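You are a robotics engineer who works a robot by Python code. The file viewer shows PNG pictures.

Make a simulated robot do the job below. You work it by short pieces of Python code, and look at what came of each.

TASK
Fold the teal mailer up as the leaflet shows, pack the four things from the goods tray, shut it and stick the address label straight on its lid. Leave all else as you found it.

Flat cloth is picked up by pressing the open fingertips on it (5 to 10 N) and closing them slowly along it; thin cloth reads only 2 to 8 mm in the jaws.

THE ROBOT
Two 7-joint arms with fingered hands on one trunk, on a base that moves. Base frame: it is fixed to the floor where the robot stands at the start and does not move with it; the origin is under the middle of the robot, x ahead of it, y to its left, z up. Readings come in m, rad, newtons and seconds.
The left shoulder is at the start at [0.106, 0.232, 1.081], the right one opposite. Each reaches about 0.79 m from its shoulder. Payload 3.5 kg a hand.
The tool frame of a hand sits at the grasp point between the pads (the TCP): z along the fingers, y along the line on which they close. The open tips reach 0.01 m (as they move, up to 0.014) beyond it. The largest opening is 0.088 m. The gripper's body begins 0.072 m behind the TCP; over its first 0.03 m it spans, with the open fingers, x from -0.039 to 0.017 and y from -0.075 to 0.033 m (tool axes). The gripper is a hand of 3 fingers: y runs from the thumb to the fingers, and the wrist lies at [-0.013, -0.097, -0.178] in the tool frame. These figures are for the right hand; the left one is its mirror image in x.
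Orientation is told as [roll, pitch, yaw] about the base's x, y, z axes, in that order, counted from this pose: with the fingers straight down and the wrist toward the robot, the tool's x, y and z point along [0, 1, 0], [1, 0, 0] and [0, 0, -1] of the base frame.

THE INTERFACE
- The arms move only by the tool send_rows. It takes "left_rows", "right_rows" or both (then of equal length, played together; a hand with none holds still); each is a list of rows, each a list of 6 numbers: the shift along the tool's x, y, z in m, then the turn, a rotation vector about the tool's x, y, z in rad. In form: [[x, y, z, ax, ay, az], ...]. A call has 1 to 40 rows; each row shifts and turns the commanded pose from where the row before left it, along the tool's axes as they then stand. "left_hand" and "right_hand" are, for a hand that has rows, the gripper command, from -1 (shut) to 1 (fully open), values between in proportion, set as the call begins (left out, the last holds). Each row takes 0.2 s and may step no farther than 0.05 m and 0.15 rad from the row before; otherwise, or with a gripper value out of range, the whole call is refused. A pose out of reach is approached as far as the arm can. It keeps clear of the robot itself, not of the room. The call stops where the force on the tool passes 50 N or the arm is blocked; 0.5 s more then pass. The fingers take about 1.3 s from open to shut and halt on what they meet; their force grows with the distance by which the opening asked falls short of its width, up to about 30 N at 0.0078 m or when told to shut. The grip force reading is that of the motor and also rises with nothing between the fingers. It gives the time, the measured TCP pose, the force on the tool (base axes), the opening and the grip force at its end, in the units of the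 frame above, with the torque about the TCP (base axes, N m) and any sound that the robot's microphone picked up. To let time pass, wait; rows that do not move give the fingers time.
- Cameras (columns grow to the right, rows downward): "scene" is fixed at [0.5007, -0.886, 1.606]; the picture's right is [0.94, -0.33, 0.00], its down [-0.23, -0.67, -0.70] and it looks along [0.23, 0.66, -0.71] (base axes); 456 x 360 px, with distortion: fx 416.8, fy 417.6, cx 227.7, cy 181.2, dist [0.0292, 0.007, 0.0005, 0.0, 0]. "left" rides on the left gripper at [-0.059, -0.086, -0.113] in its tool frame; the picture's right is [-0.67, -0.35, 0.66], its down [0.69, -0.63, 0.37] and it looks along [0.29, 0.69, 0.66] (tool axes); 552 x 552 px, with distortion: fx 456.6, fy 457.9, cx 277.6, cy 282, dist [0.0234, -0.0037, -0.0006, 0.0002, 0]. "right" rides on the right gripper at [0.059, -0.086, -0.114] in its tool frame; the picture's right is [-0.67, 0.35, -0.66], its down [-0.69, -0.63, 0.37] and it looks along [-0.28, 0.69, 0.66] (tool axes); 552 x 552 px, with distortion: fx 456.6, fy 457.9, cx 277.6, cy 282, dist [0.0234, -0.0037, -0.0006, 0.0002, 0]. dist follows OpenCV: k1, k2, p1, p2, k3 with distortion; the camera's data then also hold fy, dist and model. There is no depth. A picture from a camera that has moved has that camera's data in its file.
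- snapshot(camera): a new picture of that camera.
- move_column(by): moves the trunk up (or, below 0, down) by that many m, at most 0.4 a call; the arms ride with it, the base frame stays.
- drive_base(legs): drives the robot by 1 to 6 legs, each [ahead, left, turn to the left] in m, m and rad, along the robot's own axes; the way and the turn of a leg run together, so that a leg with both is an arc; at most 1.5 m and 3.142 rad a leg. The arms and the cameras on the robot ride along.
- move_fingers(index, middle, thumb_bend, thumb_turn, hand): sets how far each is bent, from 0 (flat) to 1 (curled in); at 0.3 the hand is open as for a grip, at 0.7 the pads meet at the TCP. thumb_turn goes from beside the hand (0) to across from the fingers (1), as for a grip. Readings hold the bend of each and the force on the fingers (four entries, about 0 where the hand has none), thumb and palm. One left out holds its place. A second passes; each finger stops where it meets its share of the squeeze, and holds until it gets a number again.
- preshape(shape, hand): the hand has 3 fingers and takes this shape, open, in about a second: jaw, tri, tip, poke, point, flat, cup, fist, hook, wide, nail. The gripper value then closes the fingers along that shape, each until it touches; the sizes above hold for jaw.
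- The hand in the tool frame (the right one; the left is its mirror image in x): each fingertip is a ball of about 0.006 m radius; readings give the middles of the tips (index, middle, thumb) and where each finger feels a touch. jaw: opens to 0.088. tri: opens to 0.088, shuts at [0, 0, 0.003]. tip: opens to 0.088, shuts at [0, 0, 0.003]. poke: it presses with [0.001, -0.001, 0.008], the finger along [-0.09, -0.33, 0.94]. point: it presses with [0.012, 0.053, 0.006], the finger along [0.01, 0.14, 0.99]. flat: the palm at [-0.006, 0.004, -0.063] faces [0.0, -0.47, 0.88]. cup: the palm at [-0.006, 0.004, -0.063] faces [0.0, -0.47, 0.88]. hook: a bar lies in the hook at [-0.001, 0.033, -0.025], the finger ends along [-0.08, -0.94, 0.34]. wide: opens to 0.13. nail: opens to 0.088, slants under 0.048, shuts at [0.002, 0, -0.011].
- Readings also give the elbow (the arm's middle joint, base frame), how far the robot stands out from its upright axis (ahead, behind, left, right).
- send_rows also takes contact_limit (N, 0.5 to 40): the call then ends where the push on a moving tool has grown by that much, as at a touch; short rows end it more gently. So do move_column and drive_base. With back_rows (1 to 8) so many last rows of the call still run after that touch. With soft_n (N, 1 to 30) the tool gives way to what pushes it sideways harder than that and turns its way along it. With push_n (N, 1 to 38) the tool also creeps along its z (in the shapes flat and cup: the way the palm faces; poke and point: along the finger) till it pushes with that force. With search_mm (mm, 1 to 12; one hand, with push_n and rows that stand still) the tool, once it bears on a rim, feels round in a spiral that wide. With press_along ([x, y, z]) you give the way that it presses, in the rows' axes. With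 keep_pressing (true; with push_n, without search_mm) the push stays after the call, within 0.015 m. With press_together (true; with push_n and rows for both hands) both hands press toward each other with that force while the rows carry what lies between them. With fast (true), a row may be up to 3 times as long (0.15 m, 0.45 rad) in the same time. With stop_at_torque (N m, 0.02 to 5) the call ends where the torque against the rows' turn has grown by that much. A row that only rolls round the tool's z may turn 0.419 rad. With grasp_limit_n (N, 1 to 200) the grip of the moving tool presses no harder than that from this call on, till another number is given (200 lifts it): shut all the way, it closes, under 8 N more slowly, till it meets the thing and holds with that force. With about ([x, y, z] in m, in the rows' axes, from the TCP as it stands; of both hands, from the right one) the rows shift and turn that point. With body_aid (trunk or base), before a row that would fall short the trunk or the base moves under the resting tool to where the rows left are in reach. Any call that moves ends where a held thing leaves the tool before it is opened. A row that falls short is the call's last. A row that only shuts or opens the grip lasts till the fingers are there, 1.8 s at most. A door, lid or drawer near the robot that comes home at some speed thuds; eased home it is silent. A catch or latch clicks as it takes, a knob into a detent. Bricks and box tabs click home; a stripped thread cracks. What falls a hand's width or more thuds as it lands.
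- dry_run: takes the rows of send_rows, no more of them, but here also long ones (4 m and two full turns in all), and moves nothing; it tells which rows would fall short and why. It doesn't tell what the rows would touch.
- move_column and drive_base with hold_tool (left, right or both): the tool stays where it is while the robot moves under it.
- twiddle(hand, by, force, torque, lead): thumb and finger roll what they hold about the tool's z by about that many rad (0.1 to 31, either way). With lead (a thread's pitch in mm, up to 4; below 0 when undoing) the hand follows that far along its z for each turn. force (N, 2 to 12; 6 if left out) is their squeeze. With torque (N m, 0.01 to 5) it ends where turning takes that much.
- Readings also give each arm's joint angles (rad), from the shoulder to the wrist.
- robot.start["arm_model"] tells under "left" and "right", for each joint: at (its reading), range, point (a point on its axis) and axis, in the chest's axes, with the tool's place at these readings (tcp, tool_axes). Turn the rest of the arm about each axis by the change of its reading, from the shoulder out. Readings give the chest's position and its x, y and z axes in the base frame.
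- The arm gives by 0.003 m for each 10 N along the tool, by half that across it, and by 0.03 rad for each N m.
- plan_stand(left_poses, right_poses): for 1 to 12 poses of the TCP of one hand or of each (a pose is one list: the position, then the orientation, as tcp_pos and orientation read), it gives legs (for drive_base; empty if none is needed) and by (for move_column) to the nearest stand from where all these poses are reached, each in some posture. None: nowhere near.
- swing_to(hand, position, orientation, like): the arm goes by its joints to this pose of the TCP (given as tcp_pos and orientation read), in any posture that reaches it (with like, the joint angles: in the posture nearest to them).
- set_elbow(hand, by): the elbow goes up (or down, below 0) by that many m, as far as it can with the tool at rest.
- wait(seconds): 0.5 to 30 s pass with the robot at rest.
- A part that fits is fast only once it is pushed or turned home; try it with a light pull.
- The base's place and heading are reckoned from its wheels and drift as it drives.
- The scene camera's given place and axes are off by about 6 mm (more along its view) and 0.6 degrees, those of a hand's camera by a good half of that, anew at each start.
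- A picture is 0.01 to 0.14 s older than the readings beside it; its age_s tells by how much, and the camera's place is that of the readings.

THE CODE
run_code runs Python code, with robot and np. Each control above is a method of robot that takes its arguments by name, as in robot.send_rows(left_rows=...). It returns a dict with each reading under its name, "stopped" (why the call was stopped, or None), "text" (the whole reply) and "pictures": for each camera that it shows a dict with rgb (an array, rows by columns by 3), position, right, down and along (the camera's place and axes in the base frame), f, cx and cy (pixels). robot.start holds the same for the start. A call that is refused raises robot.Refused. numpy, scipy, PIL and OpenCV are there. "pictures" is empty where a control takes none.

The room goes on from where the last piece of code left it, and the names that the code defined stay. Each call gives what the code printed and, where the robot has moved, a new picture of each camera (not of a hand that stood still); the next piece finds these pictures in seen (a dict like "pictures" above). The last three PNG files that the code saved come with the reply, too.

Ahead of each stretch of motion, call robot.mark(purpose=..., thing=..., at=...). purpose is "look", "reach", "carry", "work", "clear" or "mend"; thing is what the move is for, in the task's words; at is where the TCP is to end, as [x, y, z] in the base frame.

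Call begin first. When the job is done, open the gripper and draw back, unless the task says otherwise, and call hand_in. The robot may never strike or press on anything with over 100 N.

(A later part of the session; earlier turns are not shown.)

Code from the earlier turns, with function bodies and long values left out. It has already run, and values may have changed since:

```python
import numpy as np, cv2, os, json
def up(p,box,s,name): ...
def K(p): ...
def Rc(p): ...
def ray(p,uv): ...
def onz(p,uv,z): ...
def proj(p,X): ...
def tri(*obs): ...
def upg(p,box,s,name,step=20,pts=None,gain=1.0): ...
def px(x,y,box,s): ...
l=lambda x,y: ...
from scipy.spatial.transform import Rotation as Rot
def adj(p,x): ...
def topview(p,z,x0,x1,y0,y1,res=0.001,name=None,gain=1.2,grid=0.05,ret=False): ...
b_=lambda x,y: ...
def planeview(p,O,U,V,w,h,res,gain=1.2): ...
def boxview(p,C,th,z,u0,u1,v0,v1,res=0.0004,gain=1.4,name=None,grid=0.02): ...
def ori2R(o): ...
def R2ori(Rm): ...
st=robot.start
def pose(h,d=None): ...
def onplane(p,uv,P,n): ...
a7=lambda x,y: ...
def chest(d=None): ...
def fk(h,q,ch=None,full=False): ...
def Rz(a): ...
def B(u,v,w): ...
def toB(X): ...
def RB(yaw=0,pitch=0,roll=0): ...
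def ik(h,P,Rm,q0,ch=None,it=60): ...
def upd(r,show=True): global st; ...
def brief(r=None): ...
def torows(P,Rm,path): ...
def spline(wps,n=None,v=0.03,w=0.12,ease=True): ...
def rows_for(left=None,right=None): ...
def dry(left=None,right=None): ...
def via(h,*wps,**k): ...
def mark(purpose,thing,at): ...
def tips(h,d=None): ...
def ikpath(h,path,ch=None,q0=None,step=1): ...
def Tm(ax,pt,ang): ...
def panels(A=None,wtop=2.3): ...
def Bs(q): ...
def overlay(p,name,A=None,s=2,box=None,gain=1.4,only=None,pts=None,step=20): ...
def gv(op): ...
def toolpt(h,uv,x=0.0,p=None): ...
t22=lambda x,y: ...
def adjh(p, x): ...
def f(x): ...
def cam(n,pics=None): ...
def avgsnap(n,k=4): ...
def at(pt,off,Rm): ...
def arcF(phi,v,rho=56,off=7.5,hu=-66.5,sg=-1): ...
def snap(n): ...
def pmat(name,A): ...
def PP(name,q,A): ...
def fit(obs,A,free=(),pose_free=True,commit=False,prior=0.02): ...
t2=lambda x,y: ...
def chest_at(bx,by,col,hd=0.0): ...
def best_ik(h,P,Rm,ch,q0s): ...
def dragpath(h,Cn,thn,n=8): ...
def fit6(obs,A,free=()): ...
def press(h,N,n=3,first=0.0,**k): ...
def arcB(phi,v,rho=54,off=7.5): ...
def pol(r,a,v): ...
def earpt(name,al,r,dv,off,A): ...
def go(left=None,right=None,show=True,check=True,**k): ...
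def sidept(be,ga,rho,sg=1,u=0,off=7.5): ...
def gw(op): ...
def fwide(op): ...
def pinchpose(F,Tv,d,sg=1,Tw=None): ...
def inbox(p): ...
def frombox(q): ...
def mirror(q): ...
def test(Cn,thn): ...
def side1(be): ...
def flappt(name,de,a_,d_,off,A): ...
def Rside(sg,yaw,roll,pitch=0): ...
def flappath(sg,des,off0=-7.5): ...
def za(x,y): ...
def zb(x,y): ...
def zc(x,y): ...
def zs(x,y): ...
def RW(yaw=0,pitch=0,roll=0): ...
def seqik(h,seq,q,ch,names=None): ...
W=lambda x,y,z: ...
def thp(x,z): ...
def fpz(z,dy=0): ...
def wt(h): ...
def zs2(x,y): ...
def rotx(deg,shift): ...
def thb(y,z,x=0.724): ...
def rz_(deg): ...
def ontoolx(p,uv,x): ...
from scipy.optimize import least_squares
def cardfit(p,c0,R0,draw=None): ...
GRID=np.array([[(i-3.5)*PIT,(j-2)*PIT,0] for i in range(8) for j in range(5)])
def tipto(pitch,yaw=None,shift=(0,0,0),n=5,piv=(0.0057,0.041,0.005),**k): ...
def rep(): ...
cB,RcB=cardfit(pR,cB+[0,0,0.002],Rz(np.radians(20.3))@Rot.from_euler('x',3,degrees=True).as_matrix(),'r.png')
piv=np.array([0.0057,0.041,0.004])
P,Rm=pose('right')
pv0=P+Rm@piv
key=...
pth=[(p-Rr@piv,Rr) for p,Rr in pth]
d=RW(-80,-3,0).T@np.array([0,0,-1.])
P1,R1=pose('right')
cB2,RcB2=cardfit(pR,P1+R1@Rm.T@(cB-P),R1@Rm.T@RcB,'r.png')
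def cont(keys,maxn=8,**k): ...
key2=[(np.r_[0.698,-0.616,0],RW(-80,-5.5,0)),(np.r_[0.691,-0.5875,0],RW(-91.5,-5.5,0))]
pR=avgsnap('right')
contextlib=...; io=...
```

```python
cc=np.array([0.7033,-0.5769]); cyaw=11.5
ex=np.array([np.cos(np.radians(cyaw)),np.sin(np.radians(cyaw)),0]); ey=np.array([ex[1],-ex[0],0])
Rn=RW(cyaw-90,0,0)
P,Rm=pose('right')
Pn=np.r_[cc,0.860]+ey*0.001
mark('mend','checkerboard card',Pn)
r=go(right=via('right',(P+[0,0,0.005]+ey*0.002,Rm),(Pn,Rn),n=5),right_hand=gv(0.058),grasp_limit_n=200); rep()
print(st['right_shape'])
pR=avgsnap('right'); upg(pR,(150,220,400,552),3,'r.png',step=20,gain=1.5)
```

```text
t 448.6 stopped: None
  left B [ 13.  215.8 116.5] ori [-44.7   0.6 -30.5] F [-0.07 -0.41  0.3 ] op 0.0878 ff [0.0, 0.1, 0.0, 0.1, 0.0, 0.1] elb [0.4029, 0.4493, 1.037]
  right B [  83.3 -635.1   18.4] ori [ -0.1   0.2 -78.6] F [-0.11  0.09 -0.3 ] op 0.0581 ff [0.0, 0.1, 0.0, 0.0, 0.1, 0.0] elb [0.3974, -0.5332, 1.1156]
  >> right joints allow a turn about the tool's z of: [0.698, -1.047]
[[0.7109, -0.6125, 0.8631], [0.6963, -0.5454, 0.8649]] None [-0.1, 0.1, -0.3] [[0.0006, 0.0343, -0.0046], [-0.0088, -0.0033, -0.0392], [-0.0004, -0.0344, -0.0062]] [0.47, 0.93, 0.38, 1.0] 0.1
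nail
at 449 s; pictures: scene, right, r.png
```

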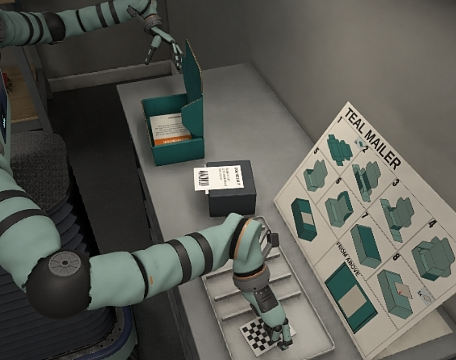

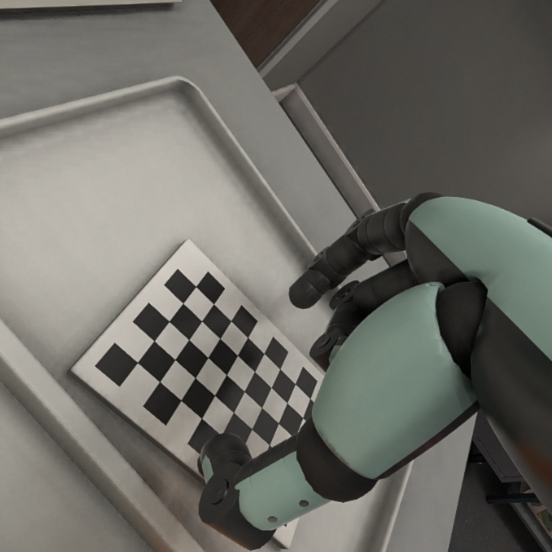

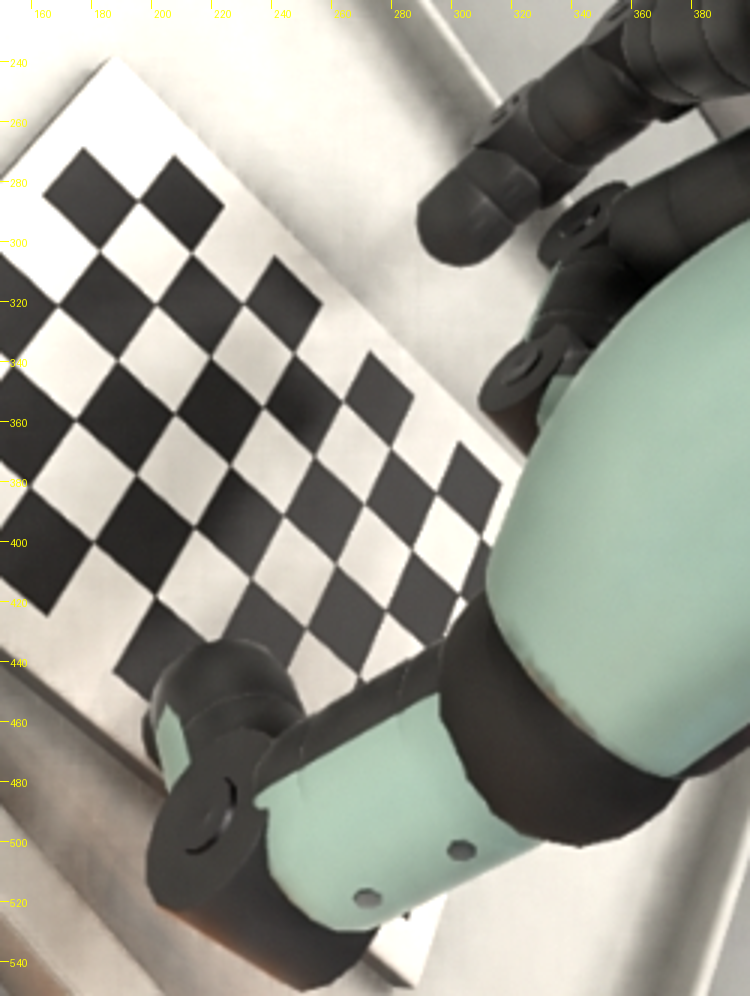

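```python
cB,RcB=cardfit(pR,np.r_[cc,0.8473],Rz(np.radians(cyaw)))
print((wt('right')-cB)@RcB)
uv=proj(pR,wt('right')); print(uv)
ang=np.linspace(0,2*np.pi,24)
pts=[]
for w in wt('right')[[0,2]]:
    pts+=list(proj(pR,w+0.006*(np.outer(np.cos(ang),pR['right'])+np.outer(np.sin(ang),pR['down']))))
upg(pR,(180,250,350,510),4.5,'r.png',step=20,gain=1.8,pts=np.array(pts))
```

```text
n 31 rms 0.09 centre [ 0.7032 -0.5747  0.8481] zyx [10.7 -0.1  0.5]
corners BL BR FR FL [[0.7414, -0.5349, 0.8484], [0.7533, -0.5978, 0.8478], [0.6649, -0.6145, 0.8477], [0.653, -0.5516, 0.8483]]
[[ 0.0006 -0.0385  0.0153]
 [-0.0092 -0.0008  0.0498]
 [-0.0013  0.0302  0.0166]]
[[300.877  295.0504]
 [366.1164 362.5422]
 [228.6341 458.1243]]
at 449 s; pictures: r.png
```

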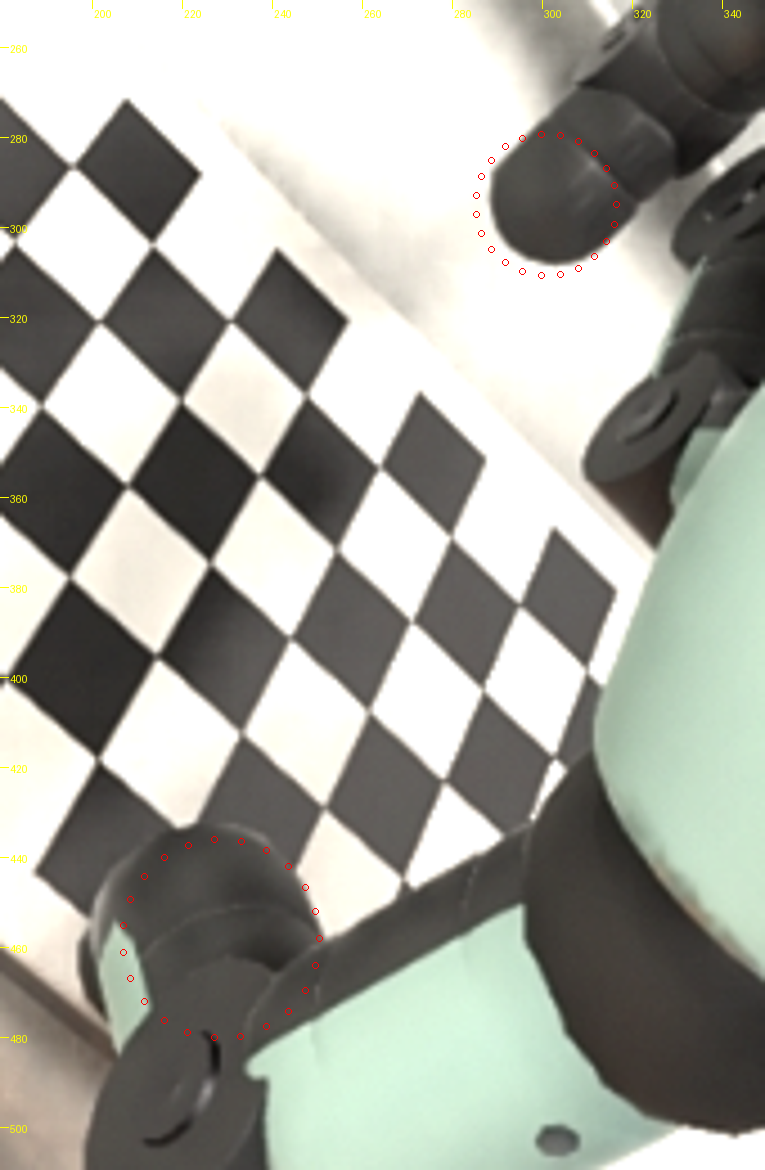

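```python
cyaw=10.7
ex=np.array([np.cos(np.radians(cyaw)),np.sin(np.radians(cyaw)),0]); ey=np.array([ex[1],-ex[0],0])
mid=wt('right')[[0,2]].mean(0)-ey*0.005
Rn=RW(cyaw-90,1.2,0); off=np.array([0,0,-0.003])
P1=np.r_[mid[:2],0.860]-Rn@off; P2=np.r_[mid[:2],0.853]-Rn@off
mark('reach','checkerboard card',P2)
r=go(right=via('right',(P1,Rn),(P2,Rn),n=6),right_hand=gv(0.0615),contact_limit=4); rep()
r=press('right',5,n=3); rep()
pR=avgsnap('right')
cB,RcB=cardfit(pR,cB,RcB)
print((wt('right')-cB)@RcB)
upg(pR,(150,220,400,552),3,'r.png',step=20,gain=1.5)
```

```text
t 450.2 stopped: None
  left B [ 12.8 215.7 116.6] ori [-44.7   0.6 -30.5] F [ 0.31 -0.07  1.1 ] op 0.0878 ff [0.0, 0.0, 0.0, 0.1, 0.1, 0.0] elb [0.4029, 0.4493, 1.037]
  right B [  82.3 -630.    10.2] ori [ -0.1  -1.  -79. ] F [-0.27 -2.73  2.  ] op 0.0611 ff [0.0, 0.0, 0.0, 0.0, 2.8, 0.1] elb [0.3993, -0.5311, 1.1115]
  >> right joints allow a turn about the tool's z of: [0.698, -1.222]
[[0.7106, -0.6111, 0.8535], [0.6959, -0.539, 0.8532]] [None, None, [-0.0002, -0.0458, -0.0056]] [-0.5, -2.7, 2.0] [[0.0004, 0.0381, -0.0025], [-0.0088, -0.0033, -0.0392], [-0.0003, -0.0355, -0.0034]] [0.45, 0.93, 0.38, 1.0] 0.0
t 451.1 stopped: None
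  left B [ 12.8 215.7 116.7] ori [-44.7   0.6 -30.5] F [ 0.37  0.33 -0.1 ] op 0.0878 ff [0.0, 0.0, 0.1, 0.0, 0.0, 0.1] elb [0.4029, 0.4493, 1.037]
  right B [  82.6 -629.1    9. ] ori [ -0.1  -0.9 -79. ] F [ 0.29 -2.18  3.4 ] op 0.0605 ff [0.1, 0.1, 0.0, 0.0, 3.7, 0.0] elb [0.3989, -0.531, 1.1118]
  >> right joints allow a turn about the tool's z of: [0.698, -1.222]
[[0.7109, -0.6103, 0.8523], [0.6959, -0.5364, 0.853]] [None, None, [-0.0008, -0.0471, -0.007]] [0.1, -2.2, 3.4] [[0.0004, 0.0381, -0.0025], [-0.0088, -0.0033, -0.0392], [-0.0003, -0.0373, -0.0044]] [0.45, 0.93, 0.38, 1.0] 0.1
n 34 rms 0.11 centre [ 0.7032 -0.5728  0.847 ] zyx [10.6 -0.1  0.7]
corners BL BR FR FL [[0.7415, -0.533, 0.8474], [0.7533, -0.5959, 0.8467], [0.6648, -0.6125, 0.8466], [0.653, -0.5496, 0.8473]]
[[ 0.0007 -0.0382  0.0057]
 [-0.0087  0.0041  0.0413]
 [-0.0004  0.0372  0.0056]]
at 451 s; pictures: scene, right, r.png
```

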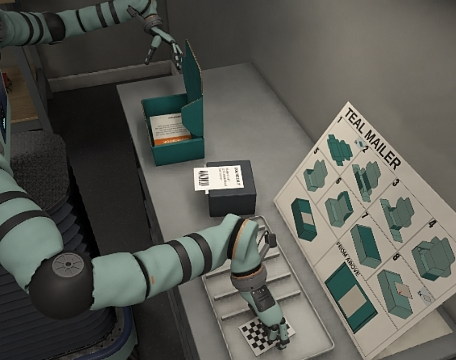

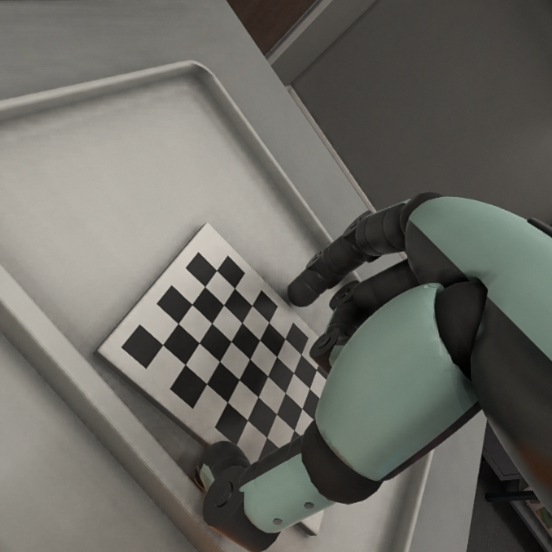

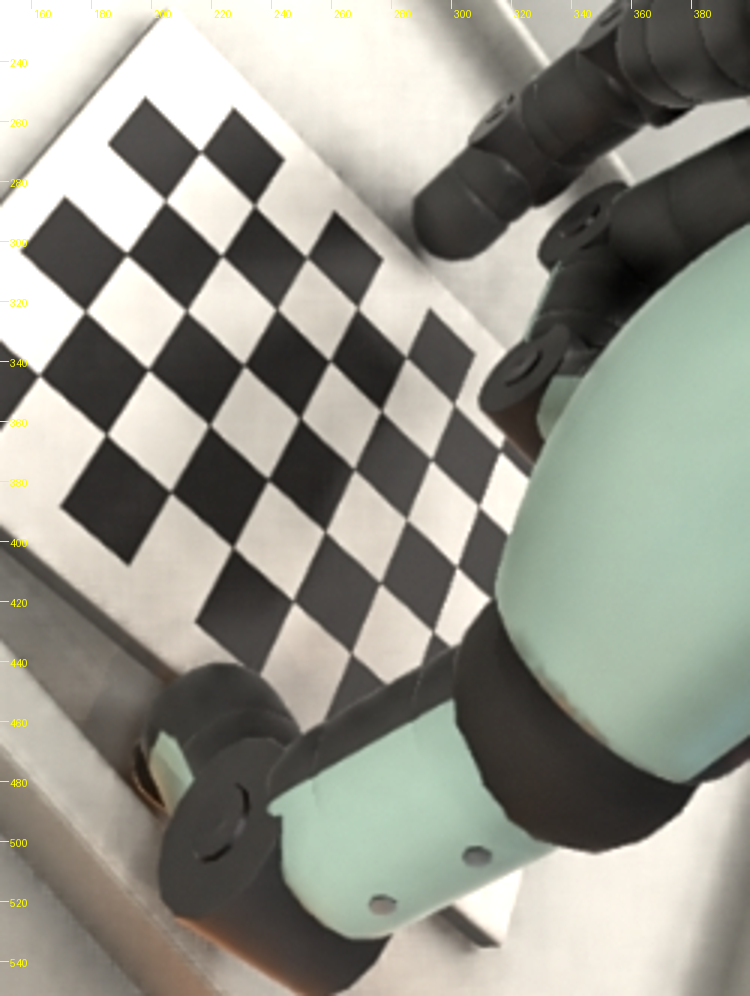

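```python
P,Rm=pose('right'); d=Rm.T@np.array([0,0,-1.]); sdir=Rm.T@ey
mark('work','checkerboard card',P+ey*0.007-[0,0,0.002])
rows=[[float(x) for x in sdir*0.002]+[0,0,0]]*4+[[0]*6]*2
r=upd(robot.send_rows(right_rows=rows,push_n=5,press_along=[float(x) for x in d],keep_pressing=True)); rep()
pR=avgsnap('right')
cB,RcB=cardfit(pR,cB+ey*0.002,RcB)
print((wt('right')-cB)@RcB)
upg(pR,(150,220,400,552),3,'r.png',step=20,gain=1.5)
```

```text
t 452.8 stopped: None
  left B [ 12.3 218.  114.4] ori [-44.7   0.6 -30.5] F [-0.17 -0.32 -0.1 ] op 0.0878 ff [0.0, 0.0, 0.1, 0.1, 0.0, 0.1] elb [0.4029, 0.4493, 1.037]
  right B [  84.5 -634.7    7.4] ori [  0.   -0.7 -79.1] F [0.88 1.48 3.7 ] op 0.0611 ff [0.1, 0.0, 0.1, 0.0, 3.8, 0.0] elb [0.4003, -0.5304, 1.1104]
  >> right joints allow a turn about the tool's z of: [0.698, -1.047]
[[0.7124, -0.616, 0.8506], [0.6988, -0.5423, 0.851]] [None, None, [-0.0025, -0.0368, 0.0045]] [1.0, 1.4, 3.7] [[0.0004, 0.0381, -0.0025], [-0.0088, -0.0033, -0.0392], [0.001, -0.0368, -0.0038]] [0.45, 0.93, 0.38, 1.0] 0.0
n 28 rms 0.10 centre [ 0.7041 -0.5715  0.8491] zyx [ 9.6 -0.1  0.7]
corners BL BR FR FL [[0.7432, -0.5324, 0.8496], [0.7538, -0.5955, 0.8488], [0.665, -0.6105, 0.8487], [0.6544, -0.5474, 0.8495]]
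[[ 0.0008 -0.0453  0.002 ]
 [-0.0094 -0.0032  0.0377]
 [-0.0004  0.0296  0.0015]]
at 453 s; pictures: scene, right, r.png
```

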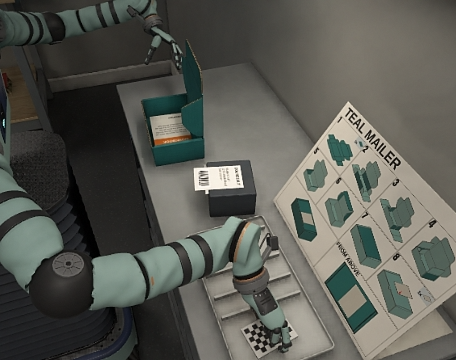

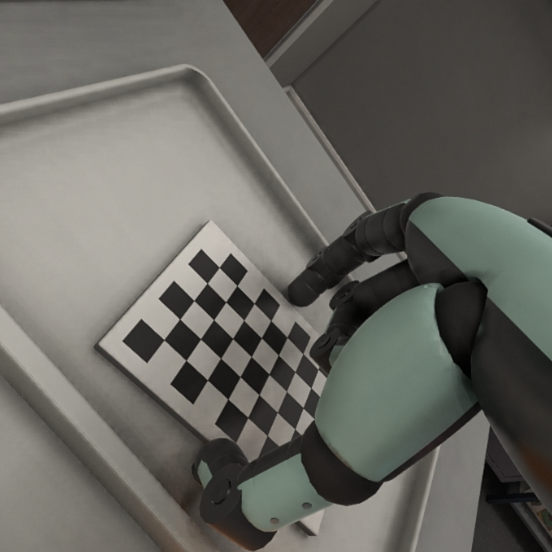

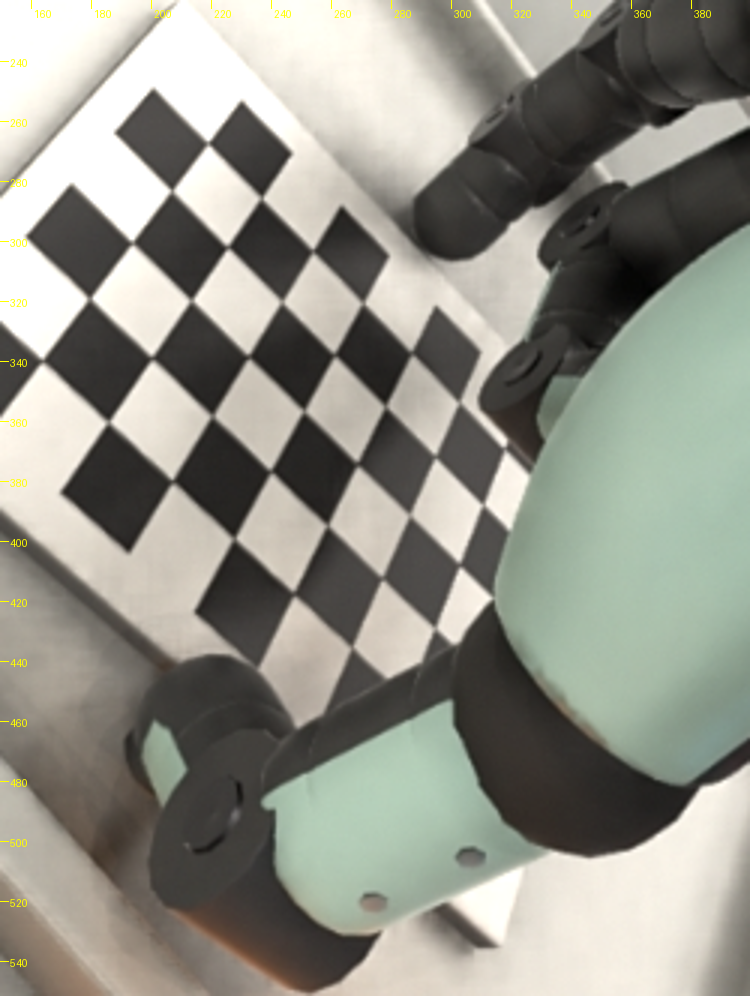

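```python
P,Rm=pose('right'); d=[float(x) for x in Rm.T@np.array([0,0,-1.])]
rv=Rot.from_matrix(RW(0,0.7,0).T@RW(0,-0.1,0)).as_rotvec()
r=upd(robot.send_rows(right_rows=[[0,0,0]+[float(x) for x in rv]]+[[0]*6]*2,about=[0,-0.037,0.004],push_n=8,press_along=d,keep_pressing=True,grasp_limit_n=12),False); rep(); print(st['right_finger forces'])
r=upd(robot.send_rows(right_rows=[[0]*6]*4,right_hand=gv(0.057),push_n=8,press_along=d,keep_pressing=True)); rep()
pR=avgsnap('right')
cB,RcB=cardfit(pR,np.array([0.7055,-0.579,0.8485]),Rz(np.radians(9.6)))
print((wt('right')-cB)@RcB)
upg(pR,(150,220,400,552),3,'r.png',step=20,gain=1.5)
```

```text
[[0.7135, -0.6171, 0.8504], [0.6988, -0.5437, 0.851]] [None, None, [-0.0028, -0.0369, 0.0032]] [0.7, 0.5, 7.6] [[0.0004, 0.0381, -0.0025], [-0.0088, -0.0033, -0.0392], [0.0001, -0.0368, -0.0031]] [0.45, 0.93, 0.38, 1.0] 0.1
[0.1, 0.1, 0.0, 0.0, 7.7, 0.1]
t 454.9 stopped: None
  left B [ 12.3 218.2 114.3] ori [-44.7   0.6 -30.5] F [0.08 0.21 0.  ] op 0.0878 ff [0.1, 0.0, 0.1, 0.0, 0.1, 0.0] elb [0.4029, 0.4493, 1.037]
  right B [  85.7 -636.     7.5] ori [  0.1  -0.3 -79. ] F [0.53 2.05 7.7 ] op 0.0607 ff [3.0, 0.1, 0.0, 0.0, 7.0, 0.0] elb [0.4003, -0.5304, 1.1104]
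  >> right joints allow a turn about the tool's z of: [0.698, -1.047]
[[0.7127, -0.613, 0.8505], [0.699, -0.5448, 0.8518]] [[0.0003, 0.031, -0.0003], None, [-0.0023, -0.0343, 0.003]] [0.7, 2.0, 7.7] [[0.0005, 0.0336, -0.0026], [-0.0069, -0.0032, -0.0443], [0.0001, -0.0359, -0.0043]] [0.48, 0.96, 0.38, 1.0] 5.2
n 33 rms 0.09 centre [ 0.7063 -0.5809  0.8489] zyx [ 9.6 -0.1  0.4]
corners BL BR FR FL [[0.7453, -0.5419, 0.8493], [0.756, -0.605, 0.8488], [0.6673, -0.62, 0.8485], [0.6566, -0.5569, 0.849]]
[[ 0.001  -0.0326  0.0018]
 [-0.0073  0.0045  0.0431]
 [-0.0011  0.0369  0.0026]]
at 455 s; pictures: scene, r.png
```

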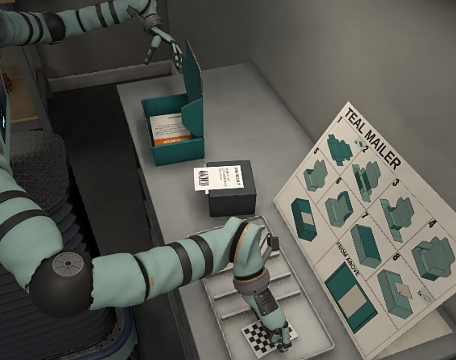

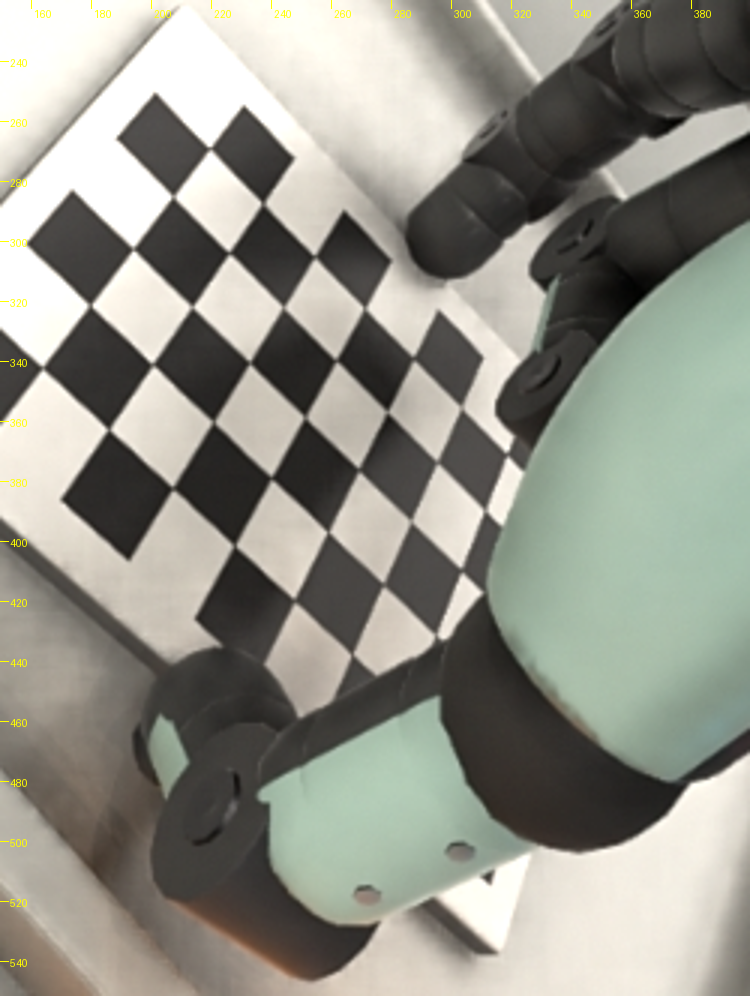

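```python
r=upd(robot.send_rows(right_rows=[[0]*6]*6,right_hand=gv(0.048),push_n=10,press_along=d,keep_pressing=True)); rep()
pR=avgsnap('right')
cB,RcB=cardfit(pR,cB,RcB)
print((wt('right')-cB)@RcB)
upg(pR,(150,220,400,552),3,'r.png',step=20,gain=1.5)
```

```text
t 456.4 stopped: None
  left B [ 12.1 218.3 114.2] ori [-44.7   0.6 -30.5] F [-0.41  0.07  0.3 ] op 0.0878 ff [0.1, 0.1, 0.0, 0.0, 0.0, 0.1] elb [0.4029, 0.4493, 1.037]
  right B [  85.6 -635.9    7.3] ori [  0.1  -0.3 -79. ] F [ 0.59  1.35 10.  ] op 0.0607 ff [3.6, 0.1, 0.0, 0.0, 8.9, 0.0] elb [0.4003, -0.5304, 1.1104]
  >> right joints allow a turn about the tool's z of: [0.698, -1.047]
[[0.7127, -0.6129, 0.8503], [0.699, -0.5447, 0.8516]] [[-0.0003, 0.031, -0.0003], None, [-0.0021, -0.0354, 0.0035]] [0.7, 1.3, 10.0] [[0.0005, 0.0336, -0.0026], [-0.0069, -0.0032, -0.0443], [0.0001, -0.0359, -0.0043]] [0.48, 0.96, 0.38, 1.0] 5.1
n 33 rms 0.10 centre [ 0.7063 -0.581   0.8488] zyx [ 9.7 -0.2  0.5]
corners BL BR FR FL [[0.7453, -0.5419, 0.8492], [0.756, -0.605, 0.8487], [0.6673, -0.6201, 0.8484], [0.6566, -0.557, 0.849]]
[[ 0.001  -0.0325  0.0018]
 [-0.0072  0.0047  0.0429]
 [-0.001   0.037   0.0025]]
at 456 s; pictures: scene, r.png
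```

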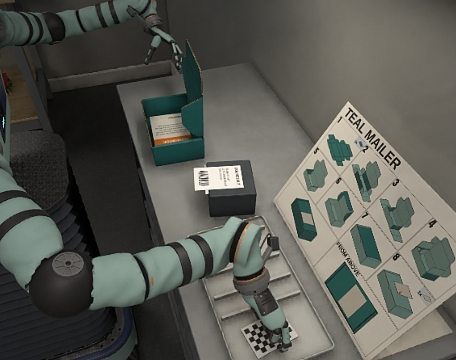

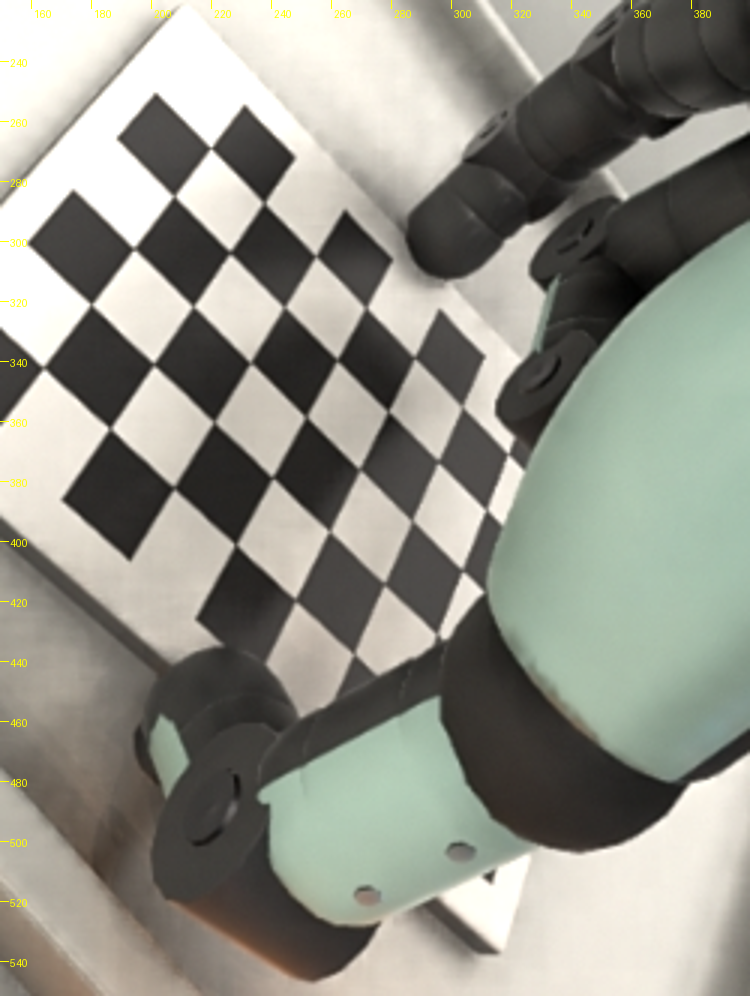

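```python
r=upd(robot.send_rows(right_rows=[[0]*6]*6,right_hand=gv(0.044),push_n=8,press_along=d,keep_pressing=True,grasp_limit_n=200)); rep()
pR=avgsnap('right')
cB,RcB=cardfit(pR,cB,RcB)
print((wt('right')-cB)@RcB)
upg(pR,(150,220,400,552),3,'r.png',step=20,gain=1.5)
```

```text
t 457.9 stopped: None
  left B [ 12.1 218.4 114.3] ori [-44.7   0.6 -30.5] F [-0.91  0.02  0.1 ] op 0.0878 ff [0.1, 0.1, 0.0, 0.0, 0.0, 0.1] elb [0.4029, 0.4493, 1.037]
  right B [  85.3 -635.7    7.2] ori [  0.1  -0.4 -79. ] F [0.56 0.55 7.2 ] op 0.0604 ff [4.1, 0.0, 0.0, 0.1, 5.8, 0.0] elb [0.4003, -0.5304, 1.1104]
  >> right joints allow a turn about the tool's z of: [0.698, -1.047]
[[0.7124, -0.6127, 0.8502], [0.6983, -0.5462, 0.8518]] [[0.0004, 0.0323, 0.0], None, [-0.0017, -0.0344, 0.0022]] [0.6, 0.5, 7.2] [[0.0005, 0.0336, -0.0026], [-0.0074, -0.0028, -0.0422], [-0.0006, -0.0343, -0.0046]] [0.48, 0.96, 0.38, 1.0] 4.8
n 32 rms 0.10 centre [ 0.7058 -0.5804  0.8482] zyx [ 9.7 -0.1  0.5]
corners BL BR FR FL [[0.7447, -0.5413, 0.8486], [0.7555, -0.6043, 0.848], [0.6668, -0.6195, 0.8479], [0.656, -0.5564, 0.8484]]
[[ 0.0011 -0.0329  0.0023]
 [-0.0076  0.0039  0.0413]
 [-0.0016  0.0349  0.0032]]
at 458 s; pictures: scene, r.png
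```

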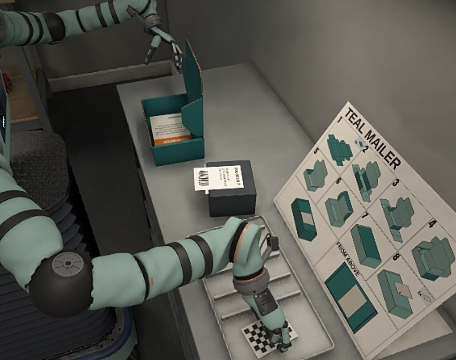

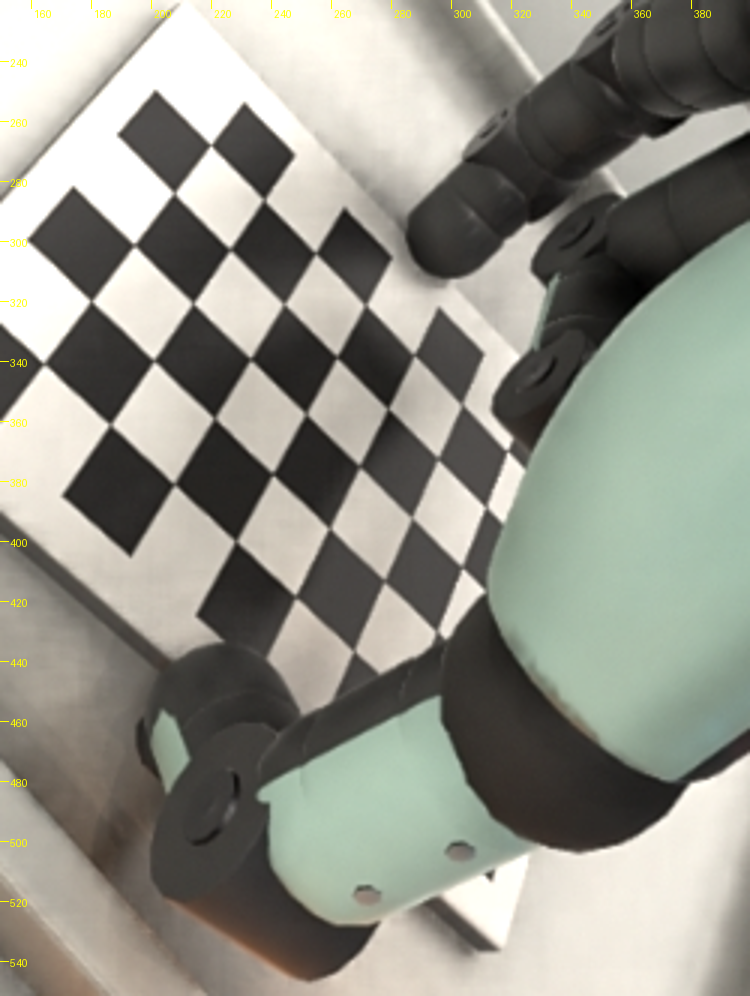

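```python
piv=np.array([0.0005,0.031,0.001])
P,Rm=pose('right'); pv=P+Rm@piv
pth=[(p-Rr@piv,Rr) for p,Rr in spline([(pv,Rm),(pv+[0,0,0.0008],RW(-79,-8,0))],n=6)]
mark('work','checkerboard card',pth[-1][0])
d=[float(x) for x in pth[2][1].T@np.array([0,0,-1.])]
r=go(right=pth,push_n=3,press_along=d,keep_pressing=True); rep()
pR=avgsnap('right')
P1,R1=pose('right')
upg(pR,(50,200,400,552),2.8,'r.png',step=20,gain=1.5)
```

```text
t 459.5 stopped: None
  left B [ 12.4 217.6 114.5] ori [-44.7   0.6 -30.5] F [0.17 0.42 0.4 ] op 0.0878 ff [0.0, 0.1, 0.0, 0.0, 0.1, 0.0] elb [0.4029, 0.4493, 1.037]
  right B [  85.2 -635.    12.1] ori [ -0.1   7.5 -79.4] F [ 0.4  -1.17  4.8 ] op 0.0604 ff [5.5, 0.1, 0.0, 0.0, 2.4, 0.0] elb [0.3974, -0.5315, 1.1092]
  >> right joints allow a turn about the tool's z of: [1.047, -2.094]
[[0.7119, -0.6113, 0.8511], [0.6996, -0.5462, 0.8606]] [[0.0014, 0.033, 0.0005], None, [-0.003, -0.0335, 0.0046]] [0.3, -1.2, 4.8] [[0.0004, 0.0327, -0.0031], [-0.0081, -0.0034, -0.0421], [0.0004, -0.0342, -0.0039]] [0.49, 0.95, 0.38, 1.0] 5.2
at 460 s; pictures: scene, right, r.png
```

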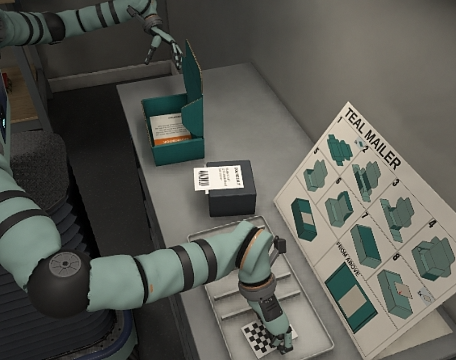

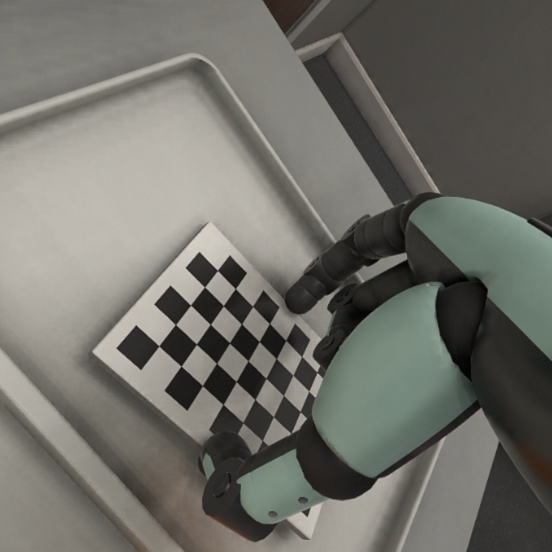

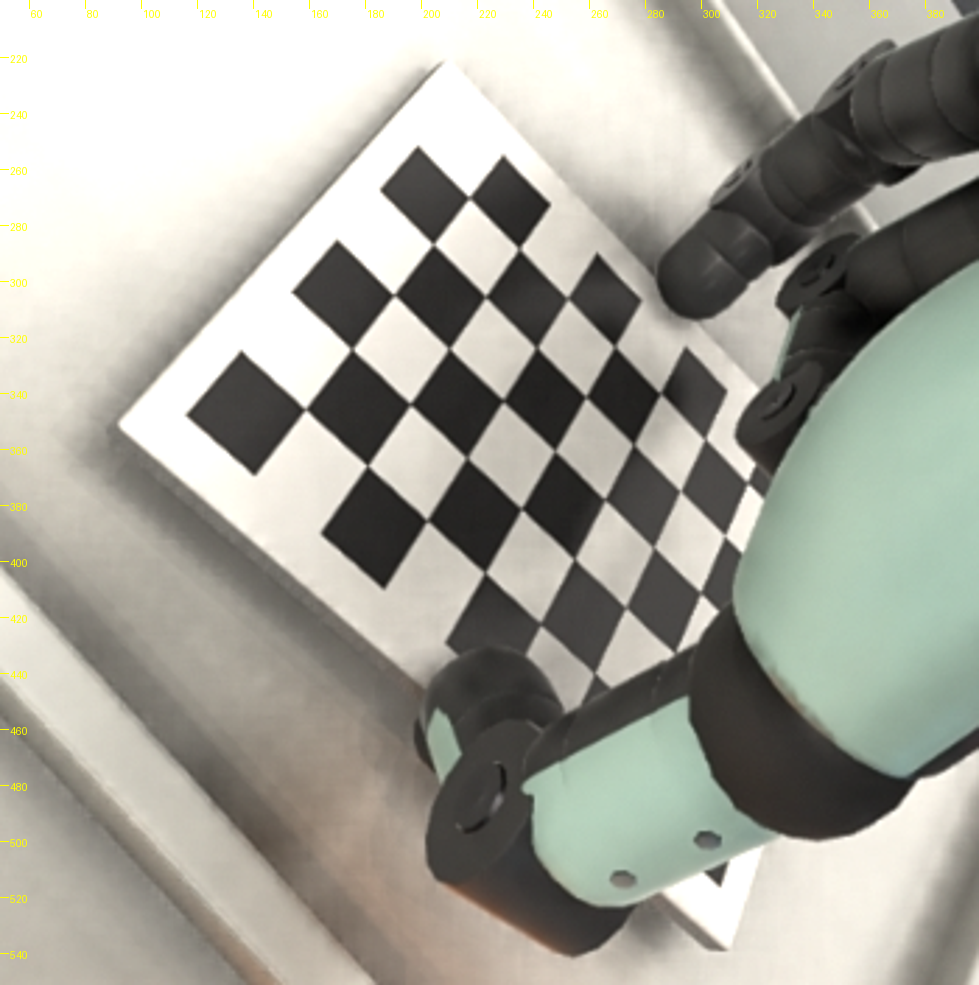

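```python
def cardfit2(p,c,Rg,draw=None):
    res=[]
    for dy in (0,-0.002,0.002):
      for dz in (0,-0.002,0.002):
        s_=io.StringIO()
        try:
            with contextlib.redirect_stdout(s_): c_,R_=cardfit(p,c+[0,dy,dz],Rg)
            t=s_.getvalue().split(); n=int(t[1]); rms=float(t[3])
            if n>=18 and rms<0.35: res.append((np.linalg.norm(c_-c),c_,R_))
        except Exception: pass
    _,c_,R_=min(res,key=lambda a:a[0])
    return cardfit(p,c_,R_,draw)
cB2,RcB2=cardfit2(pR,P1+R1@Rm.T@(cB-P)-[0,0,0.001],R1@Rm.T@RcB)
print((wt('right')-cB2)@RcB2)
```

```text
n 35 rms 0.00 centre [ 0.7057 -0.5818  0.85  ] zyx [9.3 0.2 8.4]
corners BL BR FR FL [[0.745, -0.5433, 0.8545], [0.7552, -0.6058, 0.8452], [0.6664, -0.6203, 0.8455], [0.6562, -0.5578, 0.8549]]
[[ 0.0013 -0.0296  0.0055]
 [-0.008   0.0069  0.0439]
 [-0.0003  0.0372  0.0052]]
at 460 s; pictures: none, as the robot has not moved
```

```python
def seedfit(p,obs,c,Rg,draw=None):
    G=np.array([GRID[i*5+j] for i,j,_,_ in obs]); q=np.array([o[2:] for o in obs],float)
    f=lambda x:(proj(p,x[:3]+G@(Rot.from_rotvec(x[3:]).as_matrix()@Rg).T)-q).ravel()
    x=least_squares(f,np.r_[c,0,0,0],x_scale=[.001]*3+[.01]*3).x
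    return cardfit(p,x[:3],Rot.from_rotvec(x[3:]).as_matrix()@Rg,draw)
cB2,RcB2=seedfit(pR,[(7,0,217.3,270.3),(7,2,190.5,305),(7,4,158.5,345.6),(5,0,252.5,306),(5,2,228.8,343),(5,4,202,385.5)],cB2,RcB2,'r.png')
print((wt('right')-cB2)@RcB2)
print(P,P1,np.array(pR['position']),P1+R1@[0.059,-0.086,-0.114])
```

```text
n 33 rms 0.09 centre [ 0.7035 -0.5804  0.8502] zyx [9.5 0.  6. ]
corners BL BR FR FL [[0.7426, -0.5415, 0.8535], [0.7531, -0.6043, 0.8468], [0.6644, -0.6192, 0.8468], [0.6539, -0.5564, 0.8535]]
[[ 0.0032 -0.0316  0.0043]
 [-0.0059  0.0033  0.0442]
 [ 0.0018  0.0352  0.0069]]
[ 0.7055 -0.5798  0.8474] [ 0.7054 -0.5791  0.8523] [ 0.7491 -0.5008  0.9771] [ 0.7505 -0.499   0.9765]
at 460 s; pictures: r.png
```

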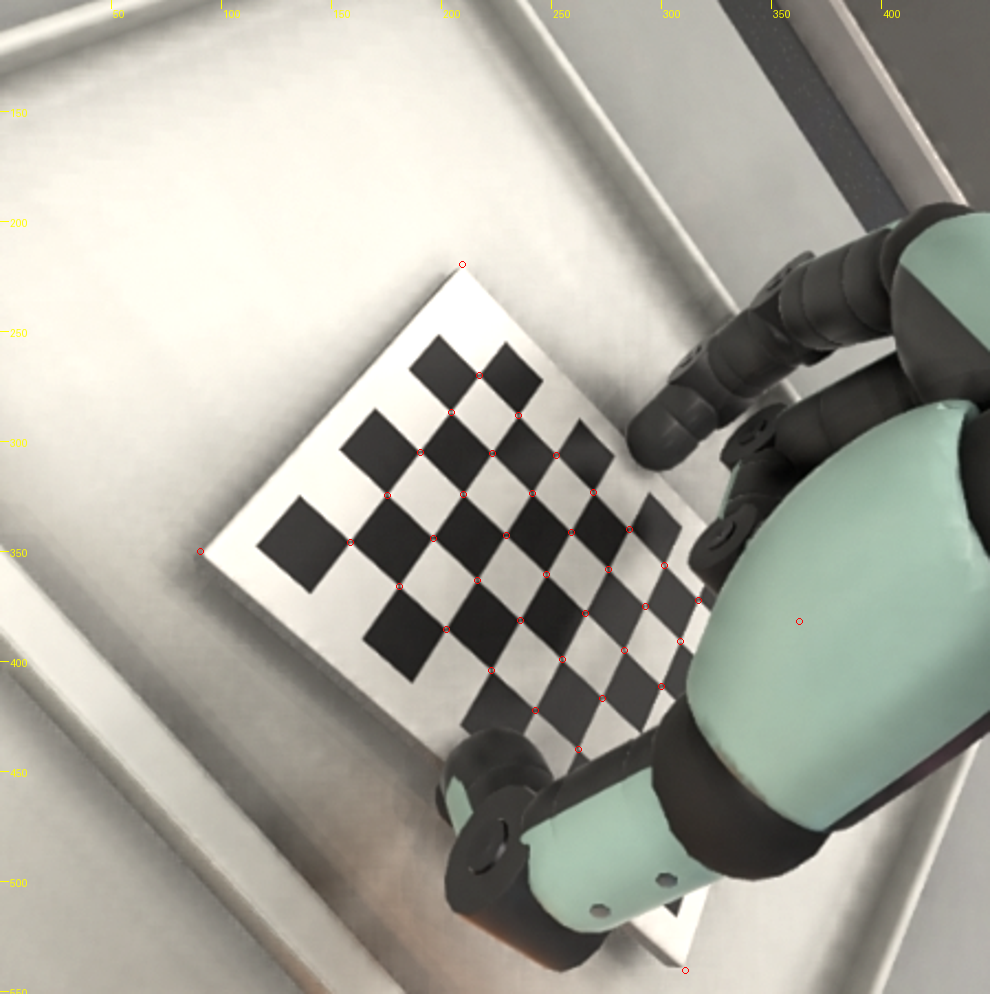

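```python
P,Rm=pose('right'); pv=P+Rm@piv; print(pv)
k1=(pv+[0,0.0005,0.0008],RW(-79.4,-14.5,0))
k2=(pv+[0,0.020,0.0010],RW(-72.5,-15.5,0))
k3=(pv+[0,0.041,0.0030],RW(-63.5,-13.0,0))
pth=spline([(pv,Rm),k1],n=4)+spline([k1,k2,k3],n=14)
pth=[(p-Rr@piv,Rr) for p,Rr in pth]
mark('carry','checkerboard card',pth[-1][0])
d=[float(x) for x in pth[8][1].T@np.array([0,0,-1.])]
r=go(right=pth,push_n=2,press_along=d,keep_pressing=True); rep()
pR=avgsnap('right')
upg(pR,(0,150,450,552),2.3,'r.png',step=20,gain=1.4)
```

```text
[ 0.7115 -0.6091  0.8473]
t 463.6 stopped: None
  left B [ 13.3 215.8 116.8] ori [-44.7   0.6 -30.5] F [ 0.14  0.71 -0.3 ] op 0.0878 ff [0.0, 0.0, 0.0, 0.1, 0.1, 0.1] elb [0.4029, 0.4493, 1.037]
  right B [  73.9 -600.1   18.1] ori [  0.1  13.5 -63.5] F [-0.66 -1.66  4.5 ] op 0.0585 ff [28.0, 0.0, 0.0, 0.0, 24.7, 0.0] elb [0.3817, -0.5403, 1.1243]
  >> right joints allow a turn about the tool's z of: [1.396, -2.094]
[[0.7124, -0.5715, 0.8552], [0.6843, -0.5151, 0.8699]] [[-0.0017, 0.0325, 0.0013], None, [-0.0011, -0.0326, 0.0039]] [-0.8, -1.6, 4.5] [[0.0011, 0.0319, -0.0045], [-0.0073, -0.0025, -0.0494], [0.0011, -0.0328, -0.004]] [0.5, 1.0, 0.38, 1.0] 30.0
at 464 s; pictures: scene, right, r.png
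```

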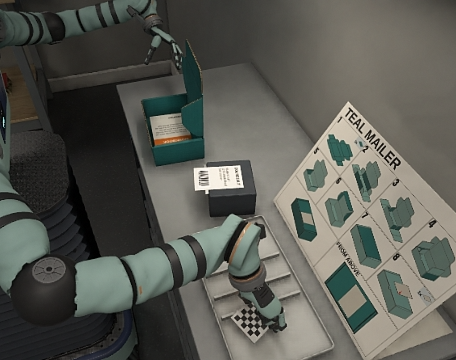

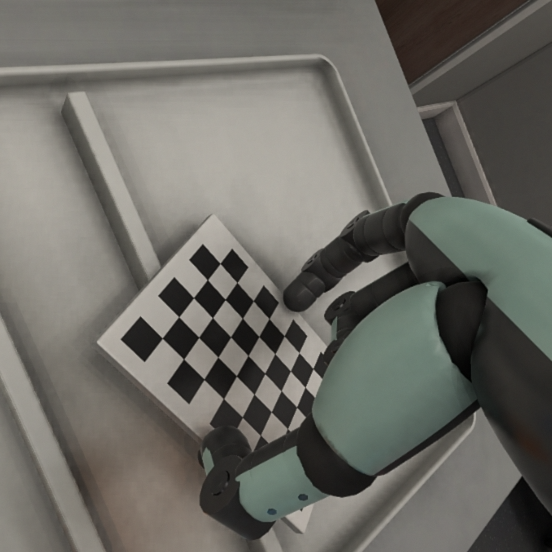

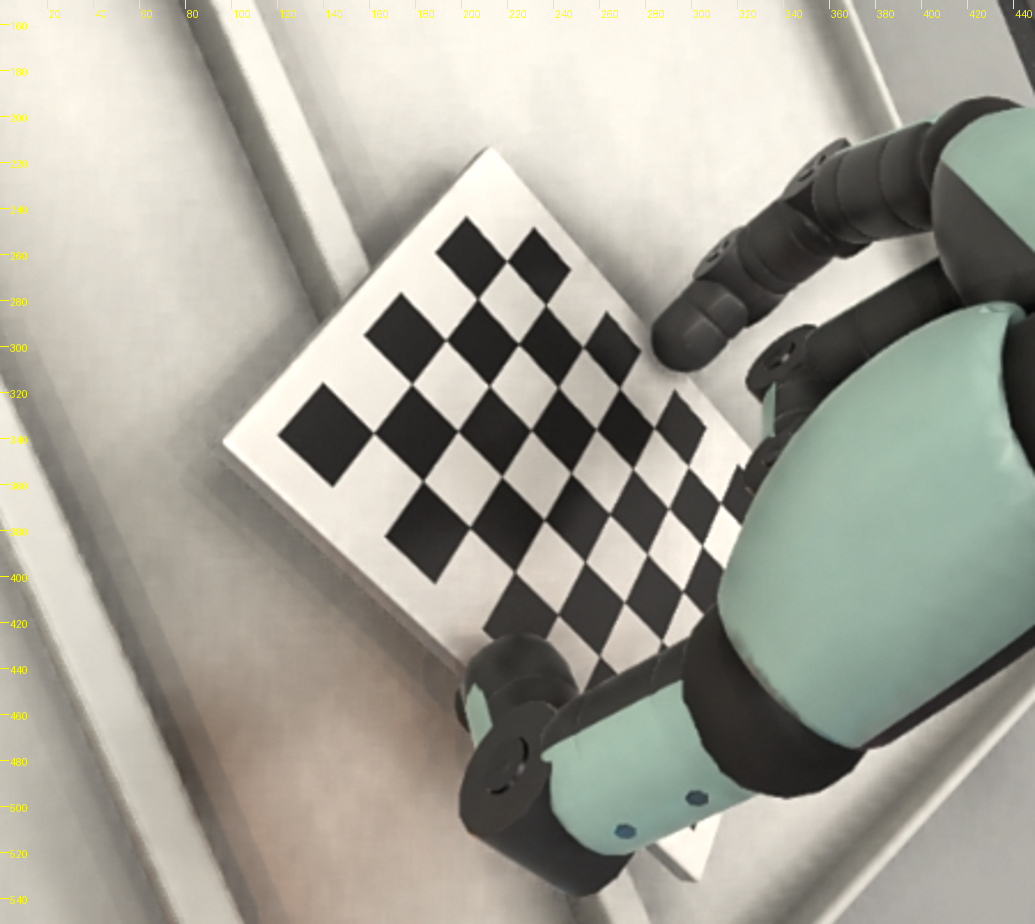

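```python
P1,R1=pose('right')
def t23(x,y): return (x/2.3,y/2.3+150)
obs=[(7,0)+t23(507,262),(7,2)+t23(447,341),(7,4)+t23(374,434),(5,0)+t23(583,348),(5,2)+t23(531,432),(5,4)+t23(470,528)]
cB3,RcB3=seedfit(pR,obs,np.array([0.70,-0.543,0.857]),Rz(np.radians(26))@Rot.from_euler('x',10,degrees=True).as_matrix())
def intool(p,c,Rr):
    Rcam=np.array([p['right'],p['down'],p['along']]).T
    M=np.array([[-0.67,0.35,-0.66],[-0.69,-0.63,0.37],[-0.28,0.69,0.66]]).T
    Rt=pose('right')[1]; o=np.array([0.059,-0.086,-0.114])
    return o+Rt.T@(c-np.array(p['position'])),Rt.T@Rr
ct,Rt=intool(pR,cB3,RcB3); print(ct,np.round(Rt,3))
print('tips in card',(np.array(st['right_fingertips'])-ct)@Rt)
print('touch in card',[(np.array(t)-ct)@Rt for t in st['right_touch'] if t])
upg(pR,(180,250,350,510),4.5,'r.png',step=20,gain=1.6)
```

```text
n 34 rms 0.14 centre [ 0.6979 -0.5428  0.8572] zyx [24.6 -3.9 12.5]
corners BL BR FR FL [[0.7253, -0.4959, 0.8672], [0.7521, -0.5524, 0.8534], [0.6704, -0.5897, 0.8473], [0.6436, -0.5332, 0.8611]]
[0.0009 0.0013 0.0018] [[ 0.997  0.018 -0.071]
 [ 0.016 -1.    -0.019]
 [-0.071  0.018 -0.997]]
tips in card [[ 0.0011 -0.0307  0.0057]
 [-0.0046  0.0027  0.0517]
 [ 0.      0.034   0.0064]]
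touch in card [array([-0.0021, -0.0313,  0.0001]), array([-0.0027,  0.0339, -0.0013])]
at 464 s; pictures: r.png
```

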